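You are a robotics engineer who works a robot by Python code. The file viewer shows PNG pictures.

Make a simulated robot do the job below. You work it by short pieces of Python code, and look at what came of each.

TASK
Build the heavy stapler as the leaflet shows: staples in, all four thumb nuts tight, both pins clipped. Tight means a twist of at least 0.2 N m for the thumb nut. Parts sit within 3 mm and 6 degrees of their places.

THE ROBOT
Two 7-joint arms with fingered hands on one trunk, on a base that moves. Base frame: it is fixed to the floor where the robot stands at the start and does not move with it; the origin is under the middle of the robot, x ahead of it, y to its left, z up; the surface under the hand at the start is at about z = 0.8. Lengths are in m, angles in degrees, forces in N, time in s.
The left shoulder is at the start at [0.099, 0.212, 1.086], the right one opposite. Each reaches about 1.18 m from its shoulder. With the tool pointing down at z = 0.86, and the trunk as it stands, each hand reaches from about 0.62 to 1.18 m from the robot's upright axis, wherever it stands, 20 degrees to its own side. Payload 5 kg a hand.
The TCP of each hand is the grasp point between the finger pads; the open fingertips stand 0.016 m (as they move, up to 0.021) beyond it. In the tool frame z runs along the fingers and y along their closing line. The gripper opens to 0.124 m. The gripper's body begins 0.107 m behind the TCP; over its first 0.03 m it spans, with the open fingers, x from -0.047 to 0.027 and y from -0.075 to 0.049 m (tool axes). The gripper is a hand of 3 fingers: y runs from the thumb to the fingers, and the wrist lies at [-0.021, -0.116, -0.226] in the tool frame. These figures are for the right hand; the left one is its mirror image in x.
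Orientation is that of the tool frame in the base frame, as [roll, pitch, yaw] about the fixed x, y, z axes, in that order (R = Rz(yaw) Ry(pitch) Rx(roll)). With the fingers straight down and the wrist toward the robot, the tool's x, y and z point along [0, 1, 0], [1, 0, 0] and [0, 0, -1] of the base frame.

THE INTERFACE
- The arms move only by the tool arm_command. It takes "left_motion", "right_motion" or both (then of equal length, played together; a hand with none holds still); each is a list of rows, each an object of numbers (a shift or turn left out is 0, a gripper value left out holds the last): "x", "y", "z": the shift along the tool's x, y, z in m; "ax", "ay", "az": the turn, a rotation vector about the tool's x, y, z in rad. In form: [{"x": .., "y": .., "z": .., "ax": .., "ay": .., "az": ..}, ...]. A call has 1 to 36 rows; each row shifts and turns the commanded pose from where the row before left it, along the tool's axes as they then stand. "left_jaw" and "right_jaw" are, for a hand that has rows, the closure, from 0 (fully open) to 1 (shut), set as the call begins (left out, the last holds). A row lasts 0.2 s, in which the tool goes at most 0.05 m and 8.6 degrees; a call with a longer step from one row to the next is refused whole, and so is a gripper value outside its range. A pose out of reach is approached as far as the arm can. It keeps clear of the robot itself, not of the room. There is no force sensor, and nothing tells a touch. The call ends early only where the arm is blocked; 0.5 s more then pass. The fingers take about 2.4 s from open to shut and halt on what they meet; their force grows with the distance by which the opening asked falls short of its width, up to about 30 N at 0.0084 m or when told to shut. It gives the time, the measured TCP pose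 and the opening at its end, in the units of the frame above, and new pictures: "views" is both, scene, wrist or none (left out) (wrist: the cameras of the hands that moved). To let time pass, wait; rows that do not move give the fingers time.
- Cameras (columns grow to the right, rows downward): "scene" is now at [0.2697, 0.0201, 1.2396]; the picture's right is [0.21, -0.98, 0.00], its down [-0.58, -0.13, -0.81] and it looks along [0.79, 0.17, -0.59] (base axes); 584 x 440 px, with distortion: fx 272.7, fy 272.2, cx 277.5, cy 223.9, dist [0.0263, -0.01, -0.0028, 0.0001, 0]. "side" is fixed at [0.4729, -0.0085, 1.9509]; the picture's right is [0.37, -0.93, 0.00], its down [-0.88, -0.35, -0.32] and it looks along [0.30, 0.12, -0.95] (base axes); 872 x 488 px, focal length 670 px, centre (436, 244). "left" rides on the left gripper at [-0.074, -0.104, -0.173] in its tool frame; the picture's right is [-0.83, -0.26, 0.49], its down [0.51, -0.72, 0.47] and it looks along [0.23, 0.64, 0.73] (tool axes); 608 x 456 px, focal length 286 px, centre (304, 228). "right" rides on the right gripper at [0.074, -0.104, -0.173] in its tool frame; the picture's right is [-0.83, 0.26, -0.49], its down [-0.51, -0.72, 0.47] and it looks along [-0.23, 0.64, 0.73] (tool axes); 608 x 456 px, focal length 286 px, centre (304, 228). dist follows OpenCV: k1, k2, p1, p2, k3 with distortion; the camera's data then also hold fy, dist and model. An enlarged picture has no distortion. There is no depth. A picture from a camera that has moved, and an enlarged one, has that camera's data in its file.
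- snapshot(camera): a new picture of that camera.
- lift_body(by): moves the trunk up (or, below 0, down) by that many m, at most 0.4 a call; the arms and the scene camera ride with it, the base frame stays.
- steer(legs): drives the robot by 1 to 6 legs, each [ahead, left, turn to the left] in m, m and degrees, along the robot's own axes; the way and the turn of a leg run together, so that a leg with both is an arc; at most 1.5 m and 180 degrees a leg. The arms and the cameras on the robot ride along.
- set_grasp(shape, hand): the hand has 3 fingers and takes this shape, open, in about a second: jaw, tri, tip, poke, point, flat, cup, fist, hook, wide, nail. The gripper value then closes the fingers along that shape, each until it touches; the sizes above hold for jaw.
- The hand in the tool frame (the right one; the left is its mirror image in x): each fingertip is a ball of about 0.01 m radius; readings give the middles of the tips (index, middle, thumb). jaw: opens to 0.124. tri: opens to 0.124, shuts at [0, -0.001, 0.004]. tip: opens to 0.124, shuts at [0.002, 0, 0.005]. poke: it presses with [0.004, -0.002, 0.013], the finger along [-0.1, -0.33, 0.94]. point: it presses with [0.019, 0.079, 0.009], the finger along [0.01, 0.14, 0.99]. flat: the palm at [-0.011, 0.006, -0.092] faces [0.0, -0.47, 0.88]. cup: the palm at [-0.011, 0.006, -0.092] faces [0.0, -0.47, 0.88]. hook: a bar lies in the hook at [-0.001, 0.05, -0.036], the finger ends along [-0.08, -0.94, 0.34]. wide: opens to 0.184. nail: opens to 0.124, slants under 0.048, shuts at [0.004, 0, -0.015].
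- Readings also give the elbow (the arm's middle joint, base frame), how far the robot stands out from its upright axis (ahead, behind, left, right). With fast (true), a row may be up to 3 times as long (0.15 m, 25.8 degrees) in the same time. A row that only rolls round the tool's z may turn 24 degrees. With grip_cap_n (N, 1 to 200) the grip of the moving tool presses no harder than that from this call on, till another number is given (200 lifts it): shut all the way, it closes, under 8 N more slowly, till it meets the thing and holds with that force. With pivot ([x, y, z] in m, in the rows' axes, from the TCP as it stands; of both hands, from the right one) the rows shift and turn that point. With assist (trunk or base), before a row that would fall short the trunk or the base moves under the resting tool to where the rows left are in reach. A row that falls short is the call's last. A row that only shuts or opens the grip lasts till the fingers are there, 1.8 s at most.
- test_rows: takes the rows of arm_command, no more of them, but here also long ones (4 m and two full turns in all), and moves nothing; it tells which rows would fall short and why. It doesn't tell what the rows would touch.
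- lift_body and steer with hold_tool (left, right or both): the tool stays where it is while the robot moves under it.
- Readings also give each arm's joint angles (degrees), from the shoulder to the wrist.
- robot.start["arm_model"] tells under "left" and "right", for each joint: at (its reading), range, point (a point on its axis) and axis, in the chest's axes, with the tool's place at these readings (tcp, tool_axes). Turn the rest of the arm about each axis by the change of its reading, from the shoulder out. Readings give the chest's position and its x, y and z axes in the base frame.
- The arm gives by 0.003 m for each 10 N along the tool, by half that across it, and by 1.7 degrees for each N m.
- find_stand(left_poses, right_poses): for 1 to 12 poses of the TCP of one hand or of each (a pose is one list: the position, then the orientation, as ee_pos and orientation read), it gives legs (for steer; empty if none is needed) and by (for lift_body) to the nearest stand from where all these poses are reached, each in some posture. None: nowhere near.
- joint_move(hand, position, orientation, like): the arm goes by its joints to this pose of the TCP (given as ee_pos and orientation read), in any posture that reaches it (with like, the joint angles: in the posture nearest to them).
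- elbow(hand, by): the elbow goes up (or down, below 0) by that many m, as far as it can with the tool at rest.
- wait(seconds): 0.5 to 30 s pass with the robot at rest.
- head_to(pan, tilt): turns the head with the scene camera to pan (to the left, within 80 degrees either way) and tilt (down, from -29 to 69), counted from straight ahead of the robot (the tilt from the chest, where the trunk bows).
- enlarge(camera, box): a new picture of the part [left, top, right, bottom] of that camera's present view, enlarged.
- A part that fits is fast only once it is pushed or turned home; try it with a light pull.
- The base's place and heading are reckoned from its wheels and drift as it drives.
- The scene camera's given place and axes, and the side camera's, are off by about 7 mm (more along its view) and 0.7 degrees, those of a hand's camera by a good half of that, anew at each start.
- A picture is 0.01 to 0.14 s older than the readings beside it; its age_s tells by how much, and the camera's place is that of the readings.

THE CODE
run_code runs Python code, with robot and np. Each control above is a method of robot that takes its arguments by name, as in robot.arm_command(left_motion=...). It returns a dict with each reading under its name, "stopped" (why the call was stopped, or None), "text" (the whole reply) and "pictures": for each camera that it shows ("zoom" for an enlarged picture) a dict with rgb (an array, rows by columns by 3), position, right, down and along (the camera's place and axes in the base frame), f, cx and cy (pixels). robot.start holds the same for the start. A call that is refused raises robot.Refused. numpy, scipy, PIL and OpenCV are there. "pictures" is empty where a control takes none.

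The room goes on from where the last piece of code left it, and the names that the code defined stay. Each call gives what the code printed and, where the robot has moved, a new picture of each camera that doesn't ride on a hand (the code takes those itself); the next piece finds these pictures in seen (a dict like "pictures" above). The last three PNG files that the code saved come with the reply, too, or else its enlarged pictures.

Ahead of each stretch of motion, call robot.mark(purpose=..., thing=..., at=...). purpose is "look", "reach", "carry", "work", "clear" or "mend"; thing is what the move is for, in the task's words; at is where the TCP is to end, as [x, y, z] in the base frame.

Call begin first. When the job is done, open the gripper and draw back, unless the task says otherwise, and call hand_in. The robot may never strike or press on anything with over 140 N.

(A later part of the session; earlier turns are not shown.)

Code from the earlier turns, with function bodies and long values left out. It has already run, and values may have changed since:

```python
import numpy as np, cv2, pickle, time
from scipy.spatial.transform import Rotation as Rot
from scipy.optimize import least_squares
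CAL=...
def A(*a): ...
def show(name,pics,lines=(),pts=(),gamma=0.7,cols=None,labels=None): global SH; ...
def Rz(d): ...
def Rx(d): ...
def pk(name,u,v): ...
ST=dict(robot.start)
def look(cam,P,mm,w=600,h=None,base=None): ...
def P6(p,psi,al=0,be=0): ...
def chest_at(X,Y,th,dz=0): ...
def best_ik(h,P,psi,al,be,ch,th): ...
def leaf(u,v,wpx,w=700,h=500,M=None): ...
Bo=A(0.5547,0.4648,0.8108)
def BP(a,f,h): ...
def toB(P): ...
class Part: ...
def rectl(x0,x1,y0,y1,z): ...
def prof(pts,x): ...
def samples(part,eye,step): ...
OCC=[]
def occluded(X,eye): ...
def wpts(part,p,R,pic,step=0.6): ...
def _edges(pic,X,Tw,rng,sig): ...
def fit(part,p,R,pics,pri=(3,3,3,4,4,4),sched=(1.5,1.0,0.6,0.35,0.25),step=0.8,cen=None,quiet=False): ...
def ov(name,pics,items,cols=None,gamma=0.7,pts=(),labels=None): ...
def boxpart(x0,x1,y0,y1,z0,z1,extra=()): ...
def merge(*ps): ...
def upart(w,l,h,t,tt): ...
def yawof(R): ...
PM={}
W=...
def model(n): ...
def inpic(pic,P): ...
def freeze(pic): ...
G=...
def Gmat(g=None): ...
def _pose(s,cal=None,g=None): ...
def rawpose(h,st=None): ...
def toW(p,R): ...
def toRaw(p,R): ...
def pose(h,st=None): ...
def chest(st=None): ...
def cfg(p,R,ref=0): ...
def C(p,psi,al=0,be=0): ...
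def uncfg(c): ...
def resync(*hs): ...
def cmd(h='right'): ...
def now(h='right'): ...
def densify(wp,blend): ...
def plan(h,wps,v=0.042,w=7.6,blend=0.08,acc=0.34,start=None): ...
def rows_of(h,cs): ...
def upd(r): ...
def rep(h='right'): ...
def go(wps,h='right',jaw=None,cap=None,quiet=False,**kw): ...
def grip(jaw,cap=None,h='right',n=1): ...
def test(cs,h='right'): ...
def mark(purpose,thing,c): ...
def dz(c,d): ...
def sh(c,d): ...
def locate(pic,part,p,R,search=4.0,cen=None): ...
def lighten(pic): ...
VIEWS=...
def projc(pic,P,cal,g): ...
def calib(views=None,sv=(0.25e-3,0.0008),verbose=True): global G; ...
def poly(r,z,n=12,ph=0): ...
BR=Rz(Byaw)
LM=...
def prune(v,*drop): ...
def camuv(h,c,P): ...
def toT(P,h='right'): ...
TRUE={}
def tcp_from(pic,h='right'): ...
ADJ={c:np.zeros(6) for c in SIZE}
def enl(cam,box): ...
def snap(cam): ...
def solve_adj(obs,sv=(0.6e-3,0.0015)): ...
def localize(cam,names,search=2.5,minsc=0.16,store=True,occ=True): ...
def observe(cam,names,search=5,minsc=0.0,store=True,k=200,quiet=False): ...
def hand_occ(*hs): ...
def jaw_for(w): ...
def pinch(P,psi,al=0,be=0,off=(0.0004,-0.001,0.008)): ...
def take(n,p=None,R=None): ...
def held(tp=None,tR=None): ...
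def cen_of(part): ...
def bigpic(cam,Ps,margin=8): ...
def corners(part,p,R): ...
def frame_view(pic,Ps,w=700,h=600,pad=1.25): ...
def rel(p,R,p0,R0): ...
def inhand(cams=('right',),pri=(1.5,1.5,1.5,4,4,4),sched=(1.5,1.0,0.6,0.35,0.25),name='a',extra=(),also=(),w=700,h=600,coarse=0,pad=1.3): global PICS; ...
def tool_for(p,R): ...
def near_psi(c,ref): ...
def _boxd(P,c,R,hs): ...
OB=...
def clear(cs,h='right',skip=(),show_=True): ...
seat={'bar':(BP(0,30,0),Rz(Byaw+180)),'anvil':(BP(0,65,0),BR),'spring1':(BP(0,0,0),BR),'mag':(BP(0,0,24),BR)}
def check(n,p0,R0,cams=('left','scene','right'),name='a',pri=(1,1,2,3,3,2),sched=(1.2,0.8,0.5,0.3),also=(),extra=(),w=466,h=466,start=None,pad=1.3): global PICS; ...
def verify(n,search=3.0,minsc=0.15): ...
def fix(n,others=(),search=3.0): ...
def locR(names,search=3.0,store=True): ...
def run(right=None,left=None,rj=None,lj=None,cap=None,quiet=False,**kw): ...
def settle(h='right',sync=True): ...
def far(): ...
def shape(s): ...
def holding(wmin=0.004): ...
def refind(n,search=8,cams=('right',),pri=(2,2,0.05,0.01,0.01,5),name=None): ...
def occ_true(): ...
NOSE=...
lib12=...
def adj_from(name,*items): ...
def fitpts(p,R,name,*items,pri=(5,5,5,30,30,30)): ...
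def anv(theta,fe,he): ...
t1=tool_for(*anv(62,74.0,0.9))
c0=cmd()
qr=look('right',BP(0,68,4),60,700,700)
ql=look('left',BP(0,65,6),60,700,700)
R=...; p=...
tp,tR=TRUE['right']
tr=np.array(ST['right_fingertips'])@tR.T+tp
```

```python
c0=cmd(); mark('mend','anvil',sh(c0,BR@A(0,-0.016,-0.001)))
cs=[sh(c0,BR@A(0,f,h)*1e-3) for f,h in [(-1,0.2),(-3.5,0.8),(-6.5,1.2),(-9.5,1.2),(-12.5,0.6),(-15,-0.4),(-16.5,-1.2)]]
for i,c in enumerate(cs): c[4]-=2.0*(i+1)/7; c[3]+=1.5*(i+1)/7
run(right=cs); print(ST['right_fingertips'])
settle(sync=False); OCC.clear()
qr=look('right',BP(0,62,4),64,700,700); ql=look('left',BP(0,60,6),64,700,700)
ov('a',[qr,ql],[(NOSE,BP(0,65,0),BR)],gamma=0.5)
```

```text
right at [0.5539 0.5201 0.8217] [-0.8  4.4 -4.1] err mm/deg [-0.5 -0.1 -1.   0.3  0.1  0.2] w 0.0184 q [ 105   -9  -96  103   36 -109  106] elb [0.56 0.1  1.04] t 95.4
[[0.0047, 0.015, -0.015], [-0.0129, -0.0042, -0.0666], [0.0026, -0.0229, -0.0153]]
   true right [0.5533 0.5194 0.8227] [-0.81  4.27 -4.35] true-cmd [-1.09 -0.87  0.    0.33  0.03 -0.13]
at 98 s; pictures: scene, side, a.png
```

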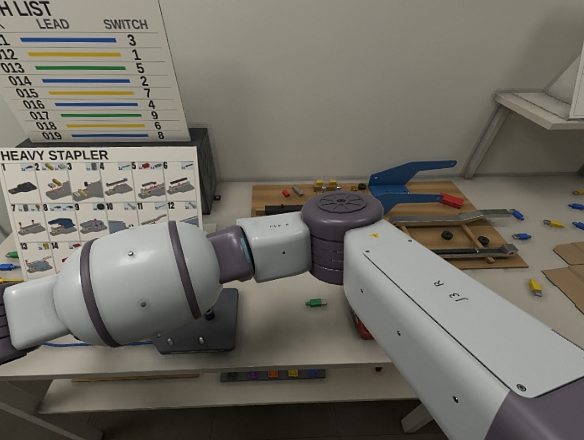

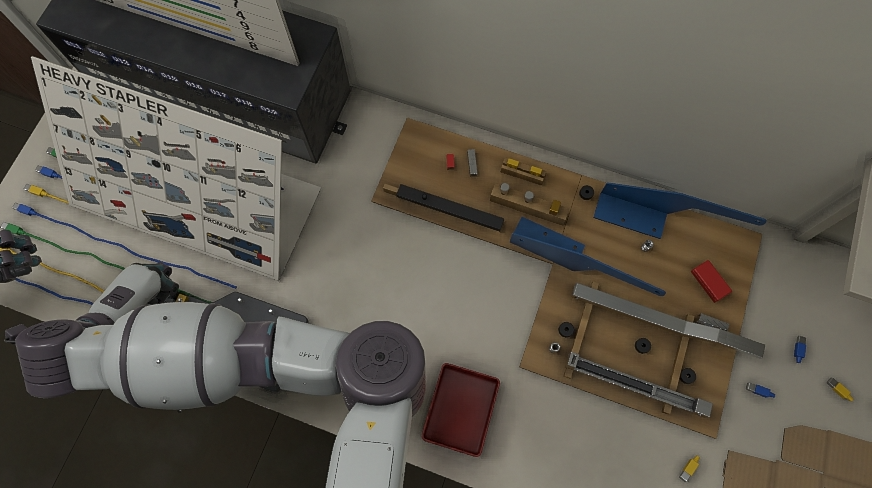

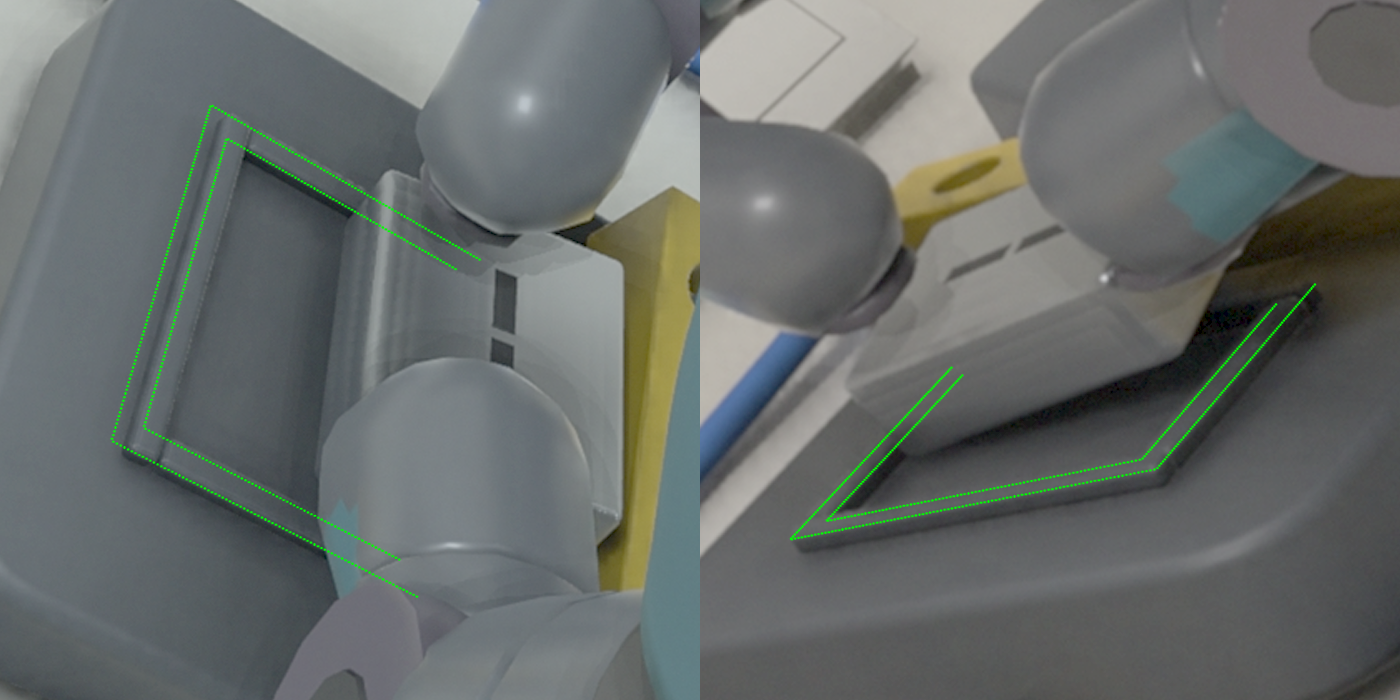

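```python
run(right=[dz(cmd(),0.001)]*3,rj=jaw_for(0.041)); print(ST['right_fingertips'])
settle(sync=False); OCC.clear()
qr=look('right',BP(0,62,4),64,700,700); ql=look('left',BP(0,60,6),64,700,700)
ov('a',[qr,ql],[(NOSE,BP(0,65,0),BR)],gamma=0.5)
```

```text
right at [0.5544 0.5201 0.8216] [-1.   4.4 -4.4] err mm/deg [ 0.  -0.1 -2.1  0.1  0.1 -0.1] w 0.0412 q [ 105   -9  -96  103   36 -110  106] elb [0.56 0.1  1.04] t 101.3
[[0.0034, 0.0321, -0.0149], [-0.0131, -0.0046, -0.0572], [0.0033, -0.0321, -0.0157]]
   true right [0.5543 0.5191 0.8214] [-0.96  4.35 -4.43] true-cmd [-0.03 -1.14 -2.32  0.17  0.11 -0.21]
at 101 s; pictures: scene, side, a.png
```

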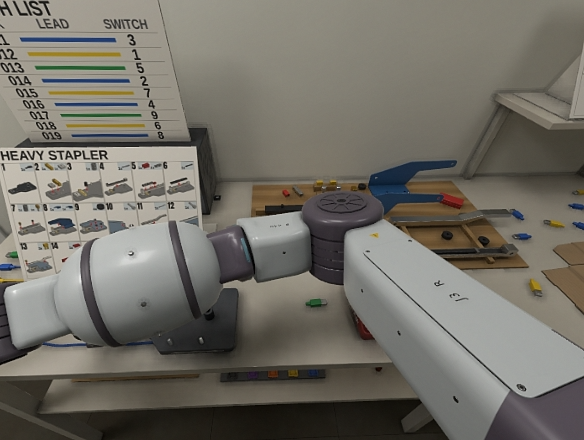

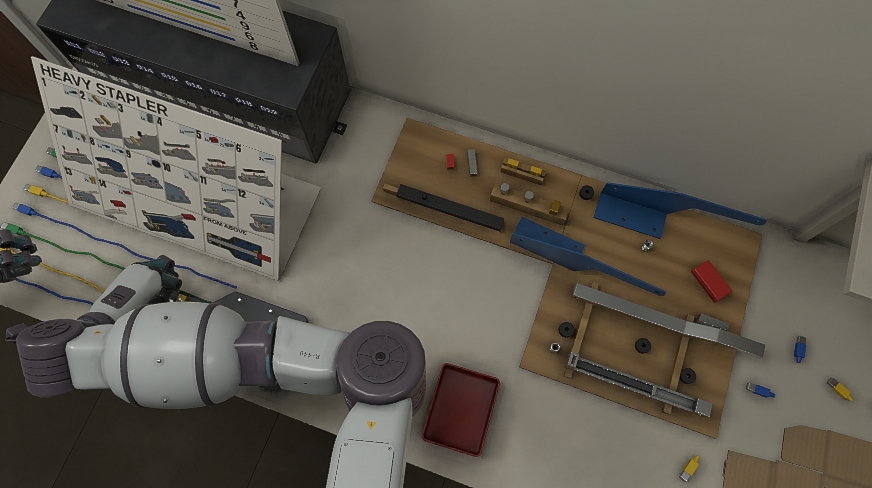

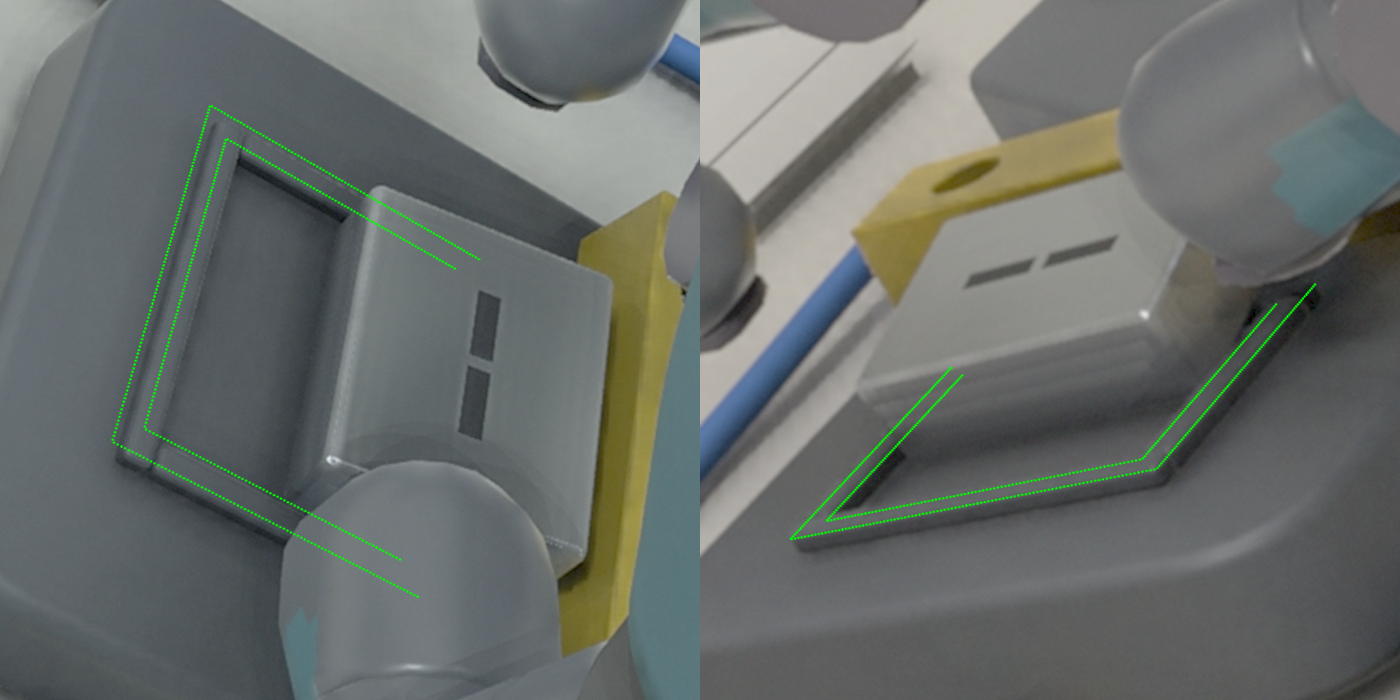

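```python
adj_from('a',((222,120),BP(18.2,81.2,1.9)),((120,453),BP(-18.2,81.2,1.9)))
p,R=fitpts(BP(0,53,2),BR,'a',((490,293),(7.2,0,9)),((482,359),(0.7,0,9)),((480,369),(-0.7,0,9)),((470,437),(-7.2,0,9)),((969,281),(7.2,0,9)),((1032,264),(0.7,0,9)),((1044,261),(-0.7,0,9)),((1114,243),(-7.2,0,9)),
 ((376,186),(14.7,12.7,8.7)),((612,281),(14.7,-12.7,8.7)),((587,550),(-14.7,-12.7,8.7)),((330,461),(-14.7,12.7,8.7)),((859,385),(14.7,12.7,8.7)),((1144,316),(-14.7,12.7,8.7)),pri=(5,5,5,5,5,5))
print(rel(p,R,Bo,BR)); W['anvil']=(p,R); settle()
tp,tR=TRUE['right']; tr=np.array(ST['right_fingertips'])@tR.T+tp; print('tips in base',np.round(toB(tr),1))
OCC.clear(); ov('b',[qr,ql],[(PM['anvil'],p,R),(NOSE,BP(0,65,0),BR)],gamma=0.5)
```

```text
adj right [-0.58 -0.79 -0.17] [ 0.08 -0.07 -0.02] res {'p0': 0.42, 'p1': 0.15}
   res mm [0.33 0.25 0.07 0.41 0.2  0.13 0.28 0.18 0.28 0.21 0.73 0.3  0.52 0.5 ]
[ 0.23 52.72  3.43 -9.94  1.22  1.52]
   true right [0.5549 0.5204 0.8215] [-0.88  4.37 -4.38] true-cmd [ 0.48  0.12 -2.19  0.26  0.13 -0.16]
tips in base [[ 33.2  58.5  27.7]
 [ -7.3  47.3  68.2]
 [-30.8  61.7  23.6]]
at 101 s; pictures: b.png
```

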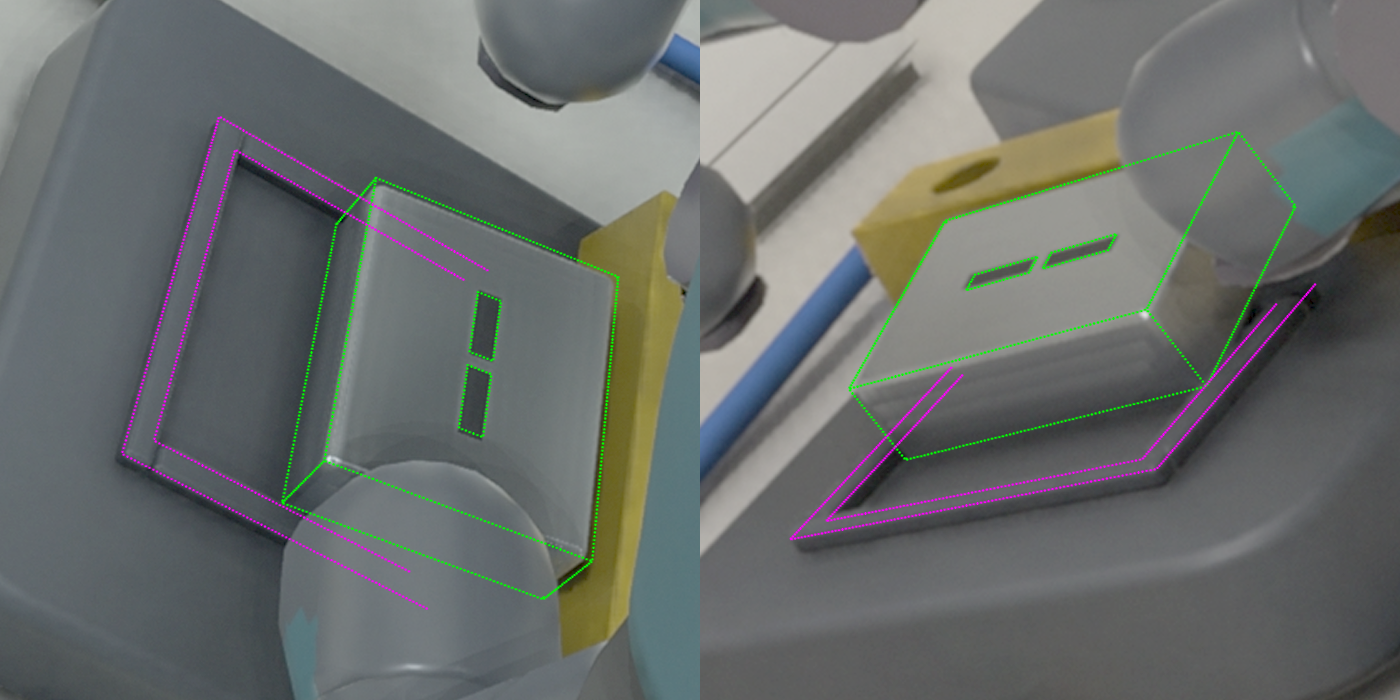

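```python
g=pinch(BP(0.2,57,17.5),1.0,-0.5,0,off=(0.0036,-0.0008,-0.0153)); mark('mend','anvil',g)
go(g,v=0.004,w=3); settle(sync=False)
grip(1.0,cap=5)
c0=cmd(); mark('carry','anvil',sh(c0,BR@A(0,0.0125,-0.003)))
go(sh(c0,BR@A(0,0.0122,-0.0028)),v=0.003); print(ST['right_fingertips']); settle(sync=False); OCC.clear()
qr=look('right',BP(0,64,4),64,700,700); ql=look('left',BP(0,63,6),64,700,700)
ov('a',[qr,ql],[(NOSE,BP(0,65,0),BR),(PM['anvil'],*seat['anvil'])],gamma=0.5)
```

```text
right at [0.5548 0.5176 0.8132] [ 0.6 -0.3  0. ] err mm/deg [ 1.2 -0.6  0.3 -0.4  0.2  0. ] w 0.0420 q [ 103   -6  -93  105   37 -104  105] elb [0.56 0.07 1.03] t 102.6
   true right [0.5516 0.5181 0.8138] [ 0.67 -0.38  0.08] true-cmd [-2.03 -0.13  0.8  -0.33  0.12  0.08]
right at [0.5547 0.5175 0.8134] [ 0.6 -0.3  0. ] err mm/deg [ 1.1 -0.7  0.5 -0.4  0.2  0. ] w 0.0244 q [ 103   -6  -93  105   37 -104  105] elb [0.56 0.07 1.03] t 104.1
   tips [[5.7, 20.0, -14.7], [-12.9, -4.3, -62.3], [2.8, -23.6, -16.4]]
right at [0.5523 0.5293 0.8118] [ 0.7 -0.3  0.2] err mm/deg [-0.9 -1.1  1.6 -0.3  0.2  0.2] w 0.0245 q [ 103   -7  -93  103   36 -104  104] elb [0.56 0.08 1.03] t 105.5
[[0.0047, 0.0215, -0.0143], [-0.0131, -0.0045, -0.0676], [0.0028, -0.0236, -0.0164]]
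   true right [0.5517 0.5283 0.8131] [ 0.75 -0.25  0.21] true-cmd [-1.52 -2.07  2.92 -0.25  0.25  0.21]
at 106 s; pictures: scene, side, a.png
```

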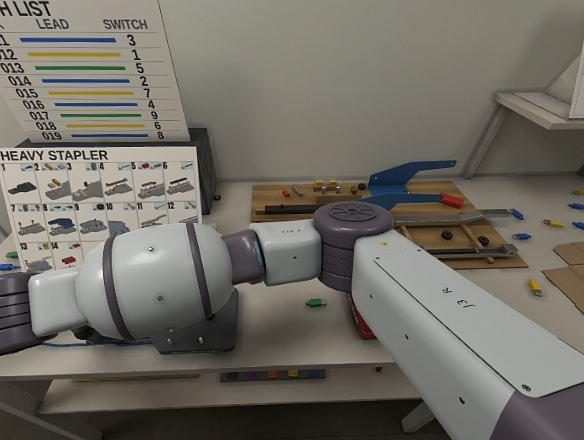

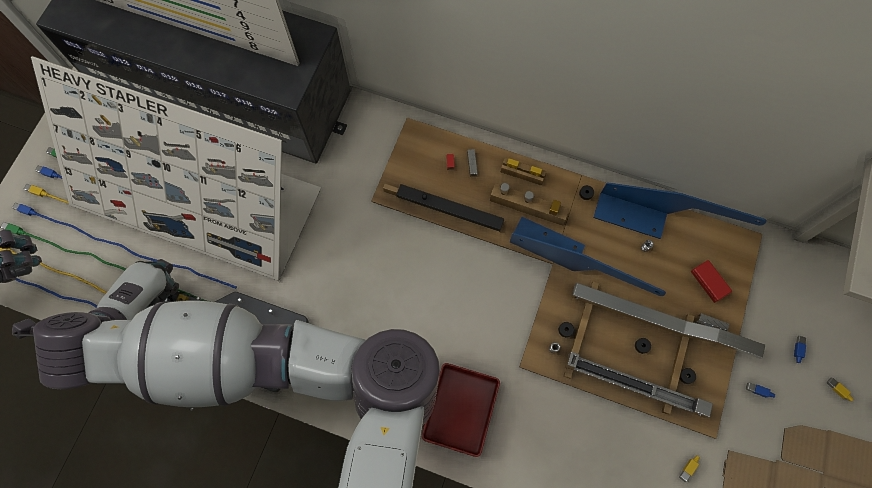

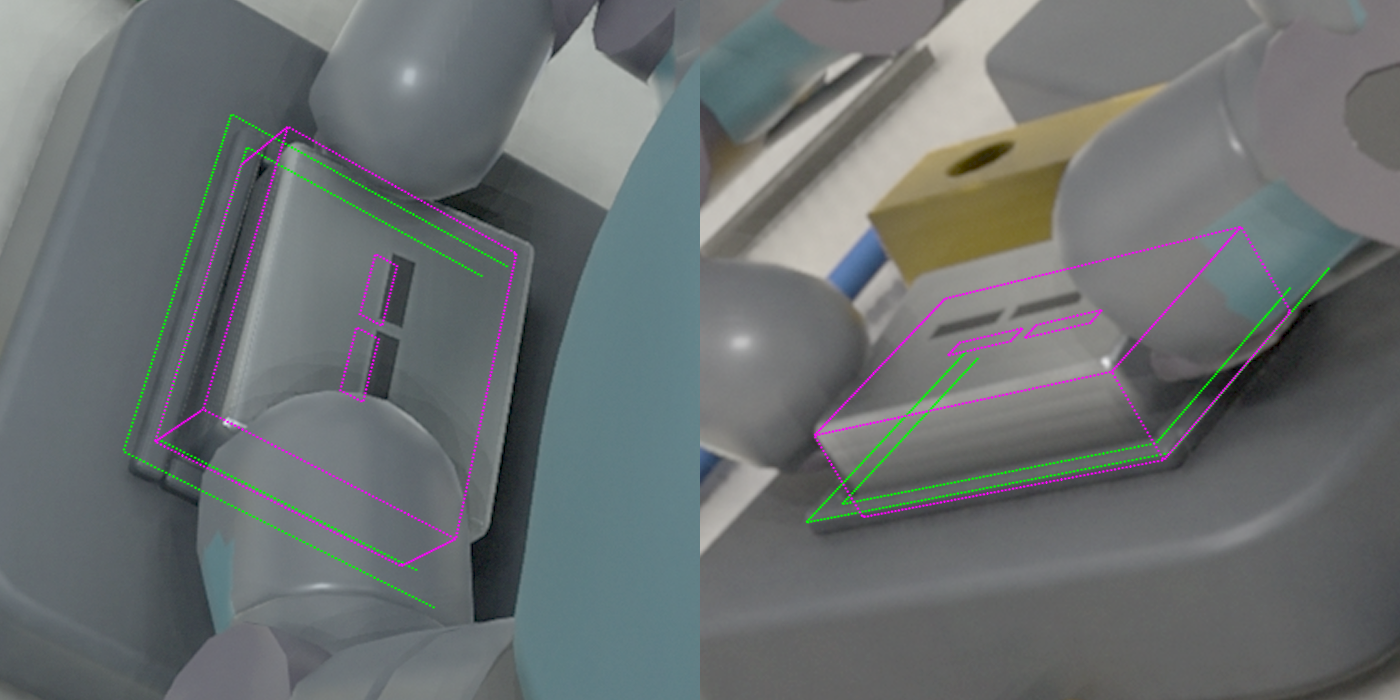

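```python
c0=cmd(); c1=sh(c0,BR@A(0,0.0028,-0.0003)); c1[3]-=1.5
go(c1,v=0.002,quiet=True); settle(sync=False); OCC.clear()
ql0=look('left',BP(0,63,6),64,700,700)
mark('clear','anvil',dz(c1,0.004))
run(right=[c1,dz(c1,0.001),dz(c1,0.003),dz(c1,0.004)],rj=jaw_for(0.040)); settle(sync=False)
qr=look('right',BP(0,64,4),64,700,700); ql=look('left',BP(0,63,6),64,700,700)
ov('a',[qr,ql],[(NOSE,BP(0,65,0),BR),(PM['anvil'],*seat['anvil'])],gamma=0.5)
```

```text
true right [0.5522 0.5313 0.8139] [-0.52 -0.26 -0.08] true-cmd [-0.88 -1.86  3.97 -0.02  0.24 -0.08]
right at [0.5541 0.5325 0.8139] [-0.6 -0.1 -0.2] err mm/deg [ 1.1 -0.7  0.  -0.1  0.4 -0.2] w 0.0404 q [ 103   -8  -93  102   37 -105  106] elb [0.56 0.09 1.03] t 108.2
   true right [0.5522 0.5322 0.8151] [-0.61 -0.29 -0.22] true-cmd [-0.89 -0.94  1.2  -0.11  0.21 -0.22]
at 108 s; pictures: scene, side, a.png
```

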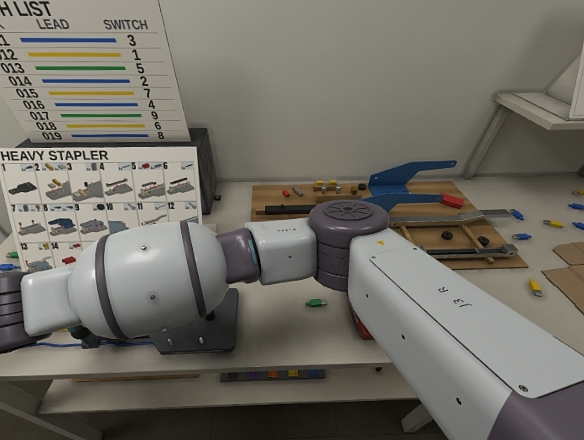

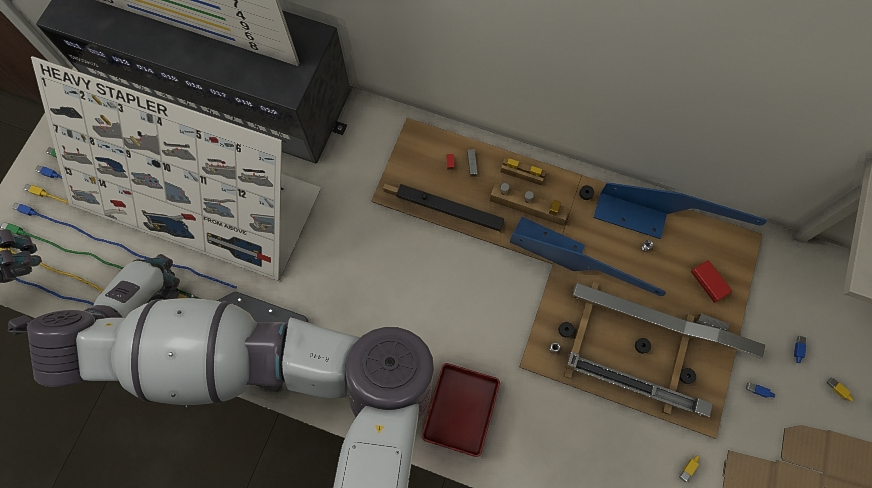

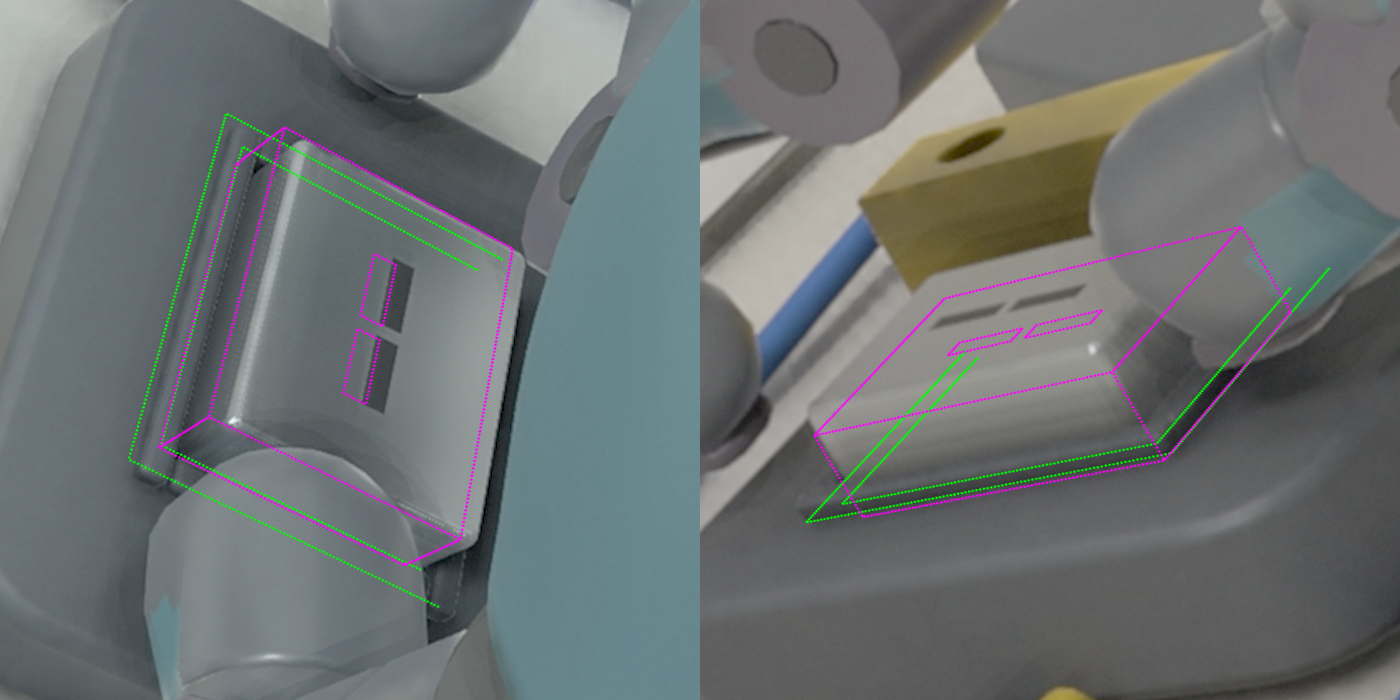

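```python
occ_true(); OCC.append((BP(0,64,5),0.016))
localize('left',['post','bar','studFF','studFR'],search=2.5,store=False,occ=False)
ql=look('left',BP(0,63,6),64,700,700); show('a',[qr,ql],gamma=0.5)
OCC.clear(); ov('b',[ql],[(NOSE,BP(0,65,0),BR),(PM['anvil'],*seat['anvil']),LM['bar']],gamma=0.5)
```

```text
left  post(-0.97,-1.25|0.43) x-studFF(1.50,-2.50|0.39)
   adj left [ 0.28  0.45 -0.09] [-0.07  0.05  0.06] res {'post': 0.02}
at 108 s; pictures: a.png, b.png
```

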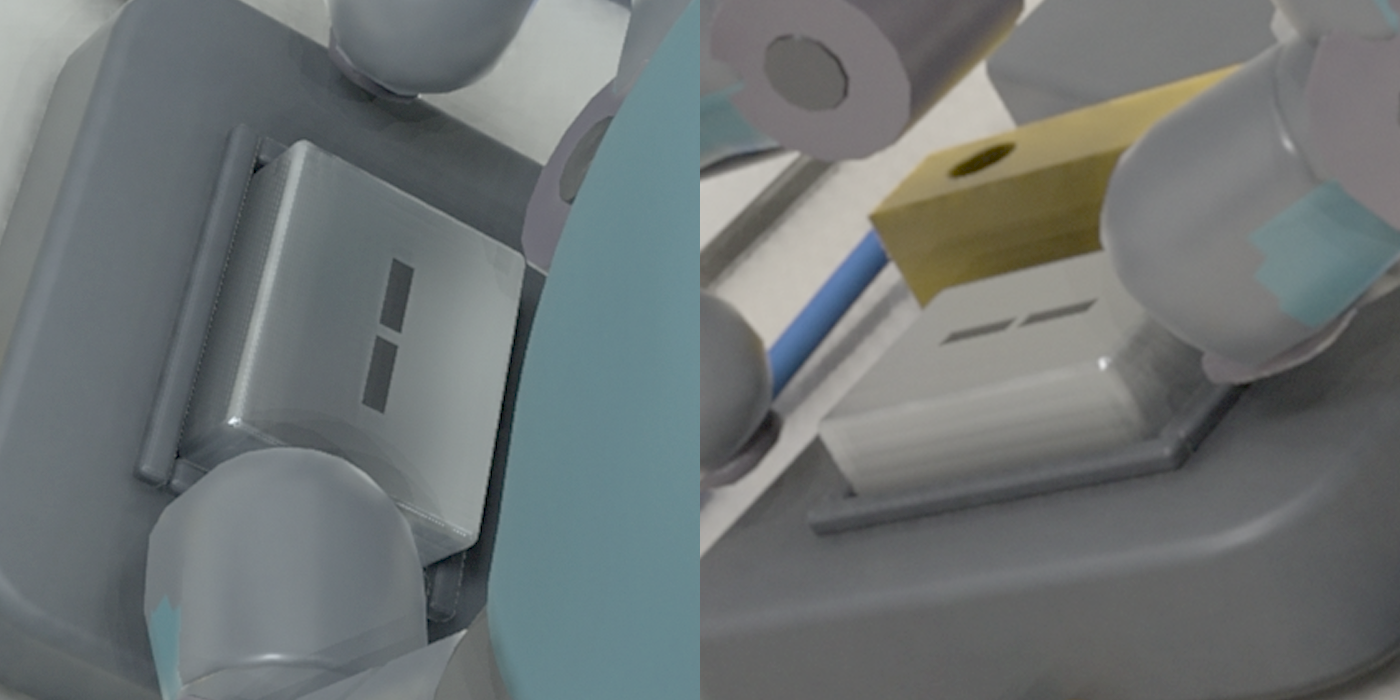

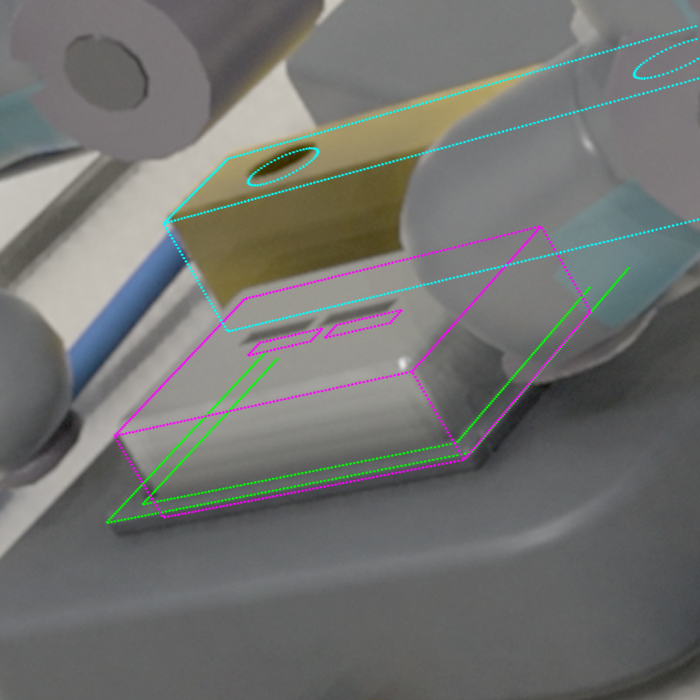

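```python
adj_from('a',((236,125),BP(18.2,81.2,1.9)),((139,472),BP(-18.2,81.2,1.9)),((458,610),BP(-18.2,48.8,1.9)))
adj_from('a',((810,517),BP(18.2,81.2,1.9)),((1176,452),BP(-18.2,81.2,1.9)),((869,217),BP(29.5,37.5,13.4)))
p,R=fitpts(*seat['anvil'],'a',((404,263),(7.2,0,9)),((391,330),(0.7,0,9)),((387,341),(-0.7,0,9)),((373,409),(-7.2,0,9)),((947,339),(7.2,0,9)),((1008,325),(0.7,0,9)),((1022,321),(-0.7,0,9)),((1092,304),(-7.2,0,9)),
 ((300,141),(14.7,12.7,8.7)),((524,259),(14.7,-12.7,8.7)),((478,539),(-14.7,-12.7,8.7)),((821,425),(14.7,12.7,8.7)),((234,422),(-14.5,12.5,8.7)),((1102,364),(-14.5,12.5,8.7)),pri=(5,5,5,5,5,5))
print(rel(p,R,Bo,BR)); print(np.round(toB(corners(PM['anvil'],p,R)),1))
```

```text
adj right [-0.74 -0.76  0.1 ] [ 0.06 -0.05  0.04] res {'p0': 0.06, 'p1': 0.06, 'p2': 1.05}
   adj left [ 0.24  0.69 -0.09] [-0.14  0.    0.01] res {'p0': 0.12, 'p1': 0.38, 'p2': 0.11}
   res mm [0.2  0.4  0.17 0.52 0.44 0.55 0.51 0.03 0.23 0.28 0.1  0.34 0.23 0.48]
[ 0.47 64.57  0.53 -0.67  0.91 -0.17]
[[-14.6  51.6   0.9]
 [-14.4  51.7   9.9]
 [-14.5  77.6   0.6]
 [-14.3  77.7   9.6]
 [ 15.4  51.5   0.4]
 [ 15.6  51.6   9.4]
 [ 15.5  77.5   0.1]
 [ 15.6  77.6   9.1]]
at 108 s; pictures: none, as the robot has not moved
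```

```python
W['anvil']=(BP(0.4,64.6,0.4),BR); LM['anvil']=(PM['anvil'],*W['anvil']); LM.pop('nose',None); ZT=0.7946; OB['table']=(A(0.965,0.2,ZT-0.1),Rz(2),A(0.5,2,0.1))
far(); c0=cmd(); mark('clear','anvil',dz(c0,0.06))
go(C(c0[:3]+A(0,-0.015,0.06),5,0,3),v=0.03,quiet=True)
shape('tri')
ps=W['spring2'][0]; hov=C(ps+A(0,0,0.055),50,0,0)
cs=plan('right',[C(A(0.62,0.25,0.94),20,0,3),C(A(0.85,-0.12,0.96),40),dz(hov,0.09),hov],v=[0.042,0.042,0.042,0.025],blend=[0.15,0.15,0.05]); b=clear(cs)
assert min(v[0] for k,v in b.items() if k!='table')>0.02
mark('reach','spring',dz(hov,-0.032))
run(right=cs,rj=jaw_for(0.028)); print(ST['right_fingertips'])
localize('side',['post','studFF','studFR','sprpin'],search=1.5); localize('scene',['post','studNF','studNR','studFF','sprpin'],search=2,store=False)
W['anvil']=check('anvil',*seat['anvil'],cams=('side','scene'),name='b',w=600,h=400,pri=(1,1,1,1,1,1)); LM['anvil']=(PM['anvil'],*W['anvil'])
locR(['fl1','fl2','nutA','nutC','pin2']); settle()
tr=np.array(ST['right_fingertips'])@TRUE['right'][1].T+TRUE['right'][0]; OCC.clear()
ov('a',[look(c,ps+A(0,0,0.03),110,700) for c in('right','scene')],[(PM['spring'],*W['spring2'])],pts=tr)
```

```text
tri [[0.0113, 0.0704, 0.0052], [-0.0134, 0.0622, 0.005], [0.0006, -0.0699, 0.0034]] 0.1138
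   clear {'nearframe': (0.044, 'tip', 19), 'farframe': (0.025, 'hand6', 26)} q [107  45 -74  51 107 -64 -52] ikerr 0.0
right at [ 0.9702 -0.2262  0.8553] [49.7  0.   0. ] err mm/deg [ 0.3 -1.1  0.4 -0.3  0.   0. ] w 0.0295 q [106  45 -72  51 106 -64 -52] elb [ 0.47 -0.33  1.1 ] t 116.6
[[0.0123, 0.0241, 0.0053], [-0.0125, 0.0243, 0.0038], [-0.0008, -0.0247, 0.0039]]
   side  post(0.07,-0.01|0.49) studFF(0.01,-0.11|0.39) studFR(0.13,-0.09|0.50) sprpin(-0.19,-0.16|0.48)
   adj side [-0.22  0.    0.33] [-0.    0.   -0.02] res {'post': 0.08, 'studFF': 0.02, 'studFR': 0.1, 'sprpin': 0.18}
   scene  post(-0.03,0.00|0.39) studNF(-0.17,0.14|0.43) studNR(-0.05,0.11|0.45) studFF(0.03,-0.27|0.49) sprpin(-0.03,0.07|0.47)
   adj scene [ 0.06 -0.    0.42] [-0.01 -0.02 -0.01] res {'post': 0.04, 'studNF': 0.12, 'studNR': 0.03, 'studFF': 0.27, 'sprpin': 0.08}
  fit d(mm,deg) [ 0.3   0.22 -0.06 -1.59  0.98  0.34] n 482 inl 0.60 sd [0.09 0.12 0.2  0.43 0.42 0.28]
   anvil off its seat (mm,deg): [ 0.22  0.09 -0.06 -1.56  1.04  0.34]
   right  x-fl1(-1.12,-3.00|0.44) x-nutA(-1.00,-3.00|0.43) pin2(-0.43,-2.40|0.29)
   adj right [0.09 1.05 0.59] [-0.14  0.03 -0.02] res {'pin2': 0.04}
   true right [ 0.9708 -0.2261  0.854 ] [49.65 -0.1   0.05] true-cmd [ 0.93 -1.08 -0.84 -0.35 -0.1   0.05]
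at 117 s; pictures: scene, side, b.png, a.png
```

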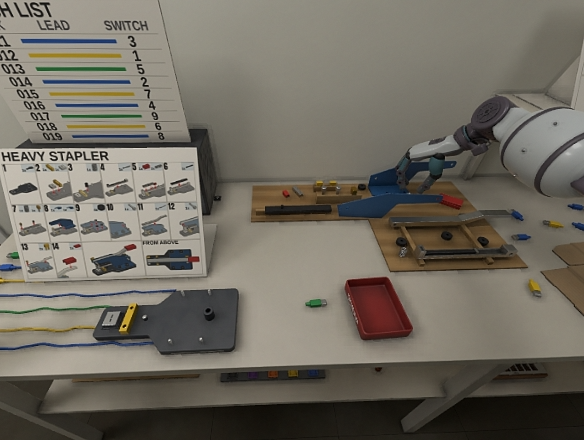

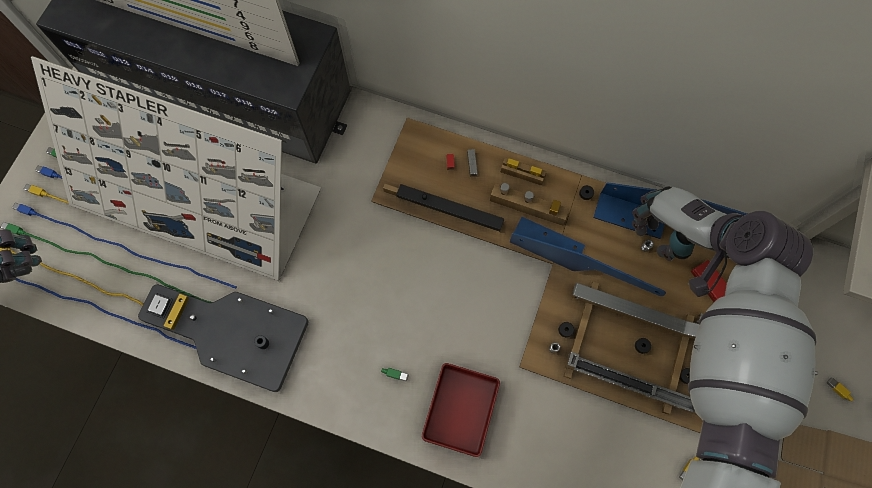

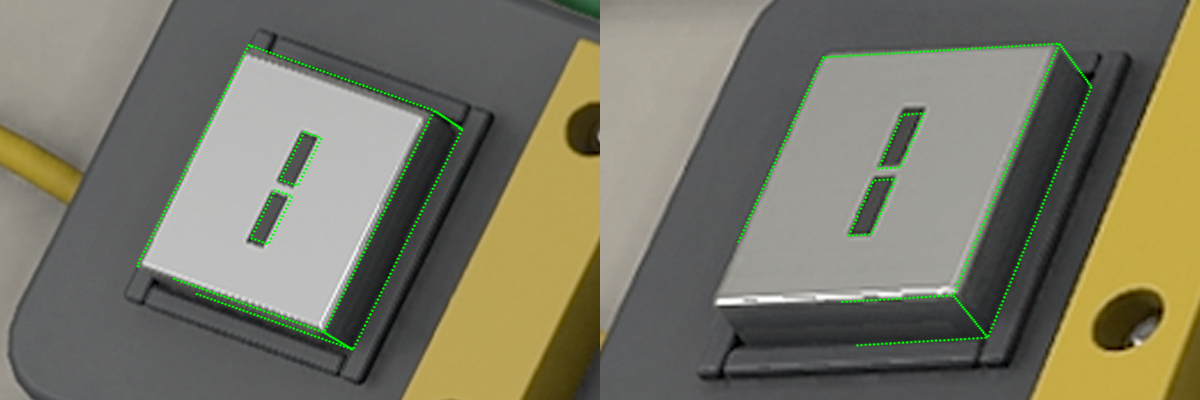

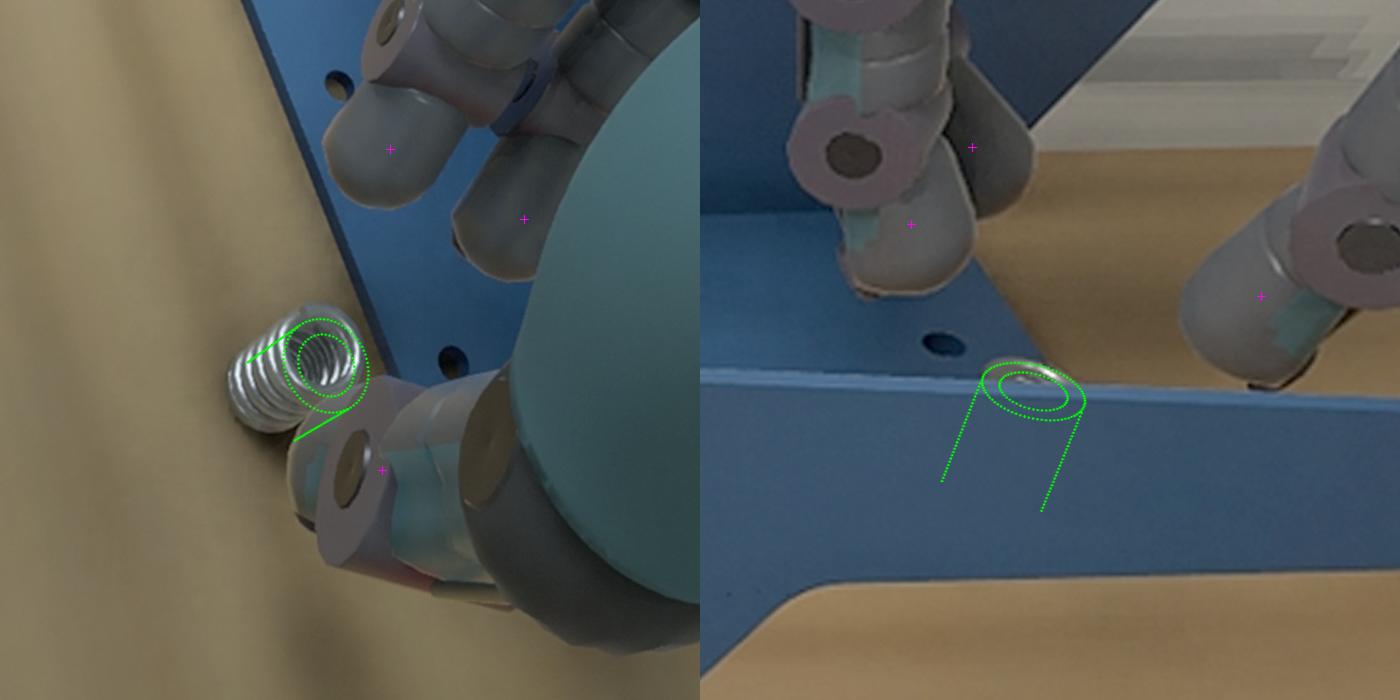

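```python
VIEWS.pop()
p1,l1=locR(['fl1','fl2','nutA','pin2','pin1'],search=6)
good=[v for v in VIEWS if v and (v[0][1].cam!='left' or v is VIEWS[2] or v is VIEWS[5]) and (len(v)>=2)]
print([(v[0][1].cam,len(v)) for v in good])
G_old=G.copy(); CAL_old={k:v.copy() for k,v in CAL.items()}
calib(good,sv=(0.7e-3,0.0015))
```

```text
right  fl1(-1.12,-3.44|0.76) nutA(-1.01,-3.01|0.43) pin2(-0.43,-2.40|0.28) pin1(-0.21,-2.22|0.33)
   adj right [ 0.96  2.56 -2.  ] [-0.12  0.02 -0.08] res {'fl1': 0.19, 'nutA': 0.14, 'pin2': 0.01, 'pin1': 0.18}
[('scene', 12), ('right', 6), ('left', 5), ('right', 2), ('scene', 6), ('left', 8), ('right', 3), ('right', 2), ('scene', 3), ('scene', 5), ('right', 4)]
G [ 4.46 -0.76 -2.86] mm [-0.17 -0.16 -0.1 ] deg
scene [ -0.21   0.97 -10.5 ] mm [-0.43  0.45  0.39] deg
left [-0.44  2.87 -6.45] mm [-0.11 -0.34 -0.09] deg
right [-4.17  2.89 -3.  ] mm [-0.23  0.06 -0.02] deg
 view 0 scene [-0.12 -0.32 -0.43] mm [-0.02  0.03 -0.02] deg {'post': 0.04, 'sprpin': 0.02, 'studFF': 0.24, 'studNR': 0.18, 'studNF': 0.12, 'nutA': 0.05, 'nutB': 0.1, 'nutC': 0.19, 'nutD': 0.21, 'bar': 0.16, 'pusher': 0.21, 'pin1': 0.13}
 view 1 right [-0.03 -0.51  0.39] mm [0.   0.04 0.04] deg {'bar': 0.12, 'pusher': 0.11, 'pin1': 0.15, 'nutA': 0.11, 'nutB': 0.12, 'fl1': 0.09}
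 view 2 left [-0.27 -0.07 -0.13] mm [ 0.01 -0.08 -0.07] deg {'studFF': 0.07, 'studFR': 0.06, 'bar': 0.18, 'pusher': 0.3, 'pin2': 0.03}
 view 3 right [-0.78 -0.22  0.01] mm [ 0.02 -0.06 -0.01] deg {'bar': 0.08, 'anvil': 0.11}
 view 4 scene [ 0.1   0.29 -0.16] mm [ 0.02 -0.    0.03] deg {'post': 0.05, 'sprpin': 0.06, 'studFR': 0.26, 'bar': 0.09, 'anvil': 0.18, 'strip1': 0.13}
 view 5 left [ 0.23  0.29 -0.37] mm [-0.02  0.03  0.06] deg {'post': 0.26, 'sprpin': 0.07, 'barpF': 0.1, 'barpN': 0.05, 'studFF': 0.53, 'studFR': 0.61, 'studNF': 0.14, 'studNR': 0.11}
 view 6 right [-0.5  -0.03  0.09] mm [-0.02 -0.03  0.02] deg {'pusher': 0.53, 'anvil': 0.11, 'strip1': 0.14}
 view 7 right [ 0.16 -0.7   0.23] mm [0.04 0.02 0.01] deg {'sprpin': 0.04, 'studNF': 0.04}
 view 8 scene [-0.01  0.03  0.04] mm [-0.  0.  0.] deg {'post': 0.01, 'studNF': 0.01, 'studNR': 0.0}
 view 9 scene [0.03 0.01 0.35] mm [-0.01 -0.01 -0.  ] deg {'post': 0.02, 'studNF': 0.12, 'studNR': 0.01, 'studFF': 0.2, 'sprpin': 0.08}
 view 10 right [ 0.82  1.69 -0.96] mm [-0.07  0.03 -0.06] deg {'fl1': 0.09, 'nutA': 0.08, 'pin2': 0.02, 'pin1': 0.12}
at 117 s; pictures: 671_zoom.png, 672_zoom.png, 673_zoom.png
```

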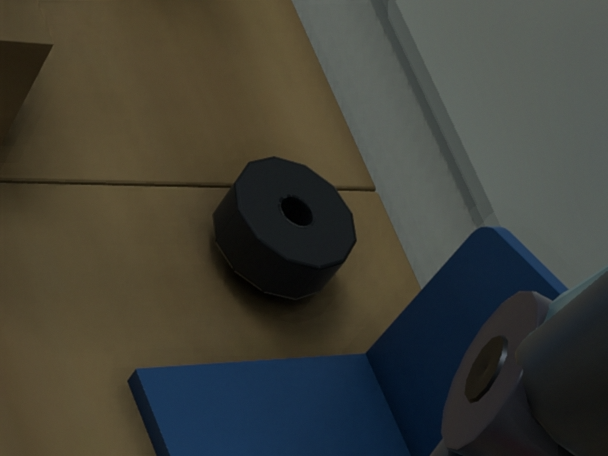

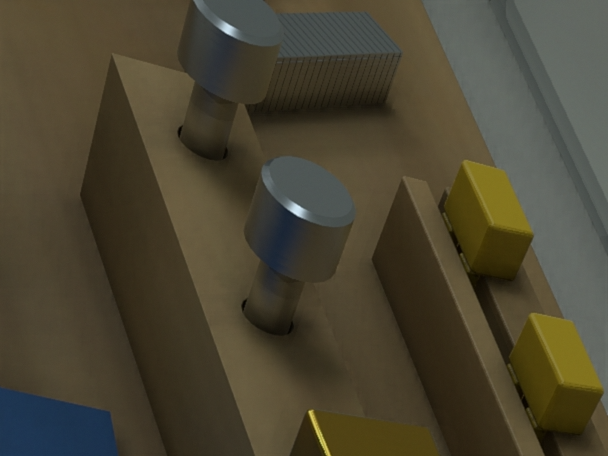

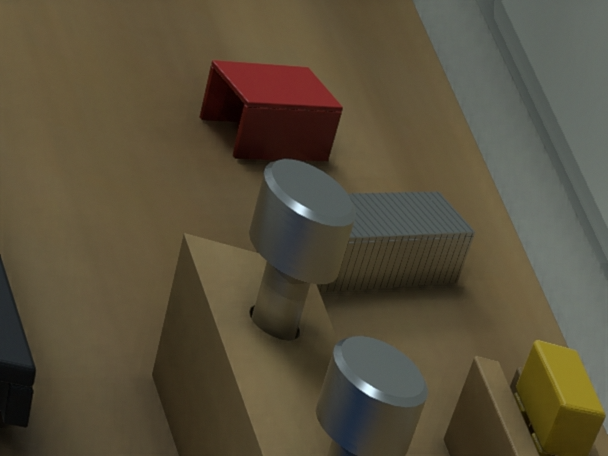

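```python
locR(['fl1','nutA','pin2','pin1'],search=5,store=False); settle()
refind('spring2',search=2.5,pri=(1,1,0.05,0.01,0.01,0.001),name='b'); ps=W['spring2'][0]
g=pinch(ps+A(0,0,0.0185),58,0,0,off=(-0.0003,0.0022,0.0043)); mark('reach','spring',g)
go([dz(g,0.018),g],v=[0.012,0.007],blend=0.005); print(ST['right_fingertips'])
locR(['fl1','nutA','pin2','pin1'],search=5); c=settle(sync=False)
assert verify('spring2',2.5,0.1) and np.abs(c[:3]-g[:3]).max()<0.002
take('spring2'); grip(1.0,cap=6)
mark('carry','spring',dz(cmd(),0.03)); go(dz(cmd(),0.03),v=0.012); print(ST['right_fingertips']); settle(sync=False)
inhand(cams=('right',),pri=(1,1,0.5,2,2,0.01),w=800,h=600,pad=2.2)
```

```text
right  fl1(-1.04,-2.18|0.73) nutA(-0.96,-2.01|0.47) pin2(-0.64,-1.79|0.28) pin1(-0.49,-1.70|0.33)
   adj right [ 0.81  1.63 -1.01] [-0.09  0.04 -0.07] res {'fl1': 0.08, 'nutA': 0.07, 'pin2': 0.03, 'pin1': 0.12}
   true right [ 0.9709 -0.2283  0.8561] [49.62 -0.09  0.05] true-cmd [-0.31 -1.12  1.36  0.05  0.04 -0.02]
   refind [-0.97  0.75] 0.34
  fit d(mm,deg) [ 0.06  0.08  0.   -0.   -0.   -0.  ] n 132 inl 0.52 sd [0.11 0.08 0.05 0.01 0.01 0.  ]
    spring2 [ 0.9686 -0.2254  0.7998] -0.0
right at [ 0.9654 -0.2259  0.8243] [58.2  0.2 -0.1] err mm/deg [-1.8  1.3  1.6  0.2  0.2 -0.1] w 0.0296 q [105  42 -72  45 110 -68 -65] elb [ 0.48 -0.31  1.08] t 118.3
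[[0.0123, 0.0241, 0.0053], [-0.0125, 0.0243, 0.0038], [-0.0008, -0.0247, 0.0039]]
   right  nutA(-0.48,-1.51|0.48) pin2(-0.48,-1.51|0.29) pin1(-0.49,-1.48|0.31)
   adj right [ 0.31  1.05 -0.17] [-0.08  0.02  0.02] res {'nutA': 0.07, 'pin2': 0.04, 'pin1': 0.06}
   true right [ 0.967  -0.2269  0.8229] [58.15  0.18 -0.11] true-cmd [-0.21  0.22  0.22  0.15  0.18 -0.11]
   verify spring2 [ 1.13 -1.  ] sc 0.41
right at [ 0.9655 -0.2261  0.8238] [58.1  0.1 -0. ] err mm/deg [-1.7  1.1  1.1  0.1  0.1 -0. ] w 0.0061 q [105  42 -72  45 110 -68 -65] elb [ 0.48 -0.31  1.08] t 119.9
   tips [[12.0, 11.1, 5.2], [-12.9, 10.9, 4.5], [1.1, -13.8, 1.7]]
right at [ 0.9673 -0.2253  0.8524] [58.1  0.1 -0.1] err mm/deg [ 0.2  1.8 -0.3  0.1  0.1 -0.1] w 0.0055 q [106  43 -71  46 109 -69 -63] elb [ 0.48 -0.32  1.1 ] t 121.0
[[0.0117, 0.0106, 0.0052], [-0.0129, 0.0109, 0.0045], [-0.0004, -0.0152, 0.0038]]
   true right [ 0.9655 -0.2268  0.8528] [58.16  0.1  -0.22] true-cmd [-1.7   0.32  0.13  0.16  0.1  -0.22]
  fit d(mm,deg) [-0.35  0.3  -0.05 -0.32  0.5   0.  ] n 43 inl 0.53 sd [0.44 0.33 0.47 1.84 1.58 0.01]
   in tool [-0.04  1.99 23.1 ] in base [ 387.25 -704.12   18.88   -0.44    0.46   -2.02]
at 121 s; pictures: scene, side, b.png, a.png
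```

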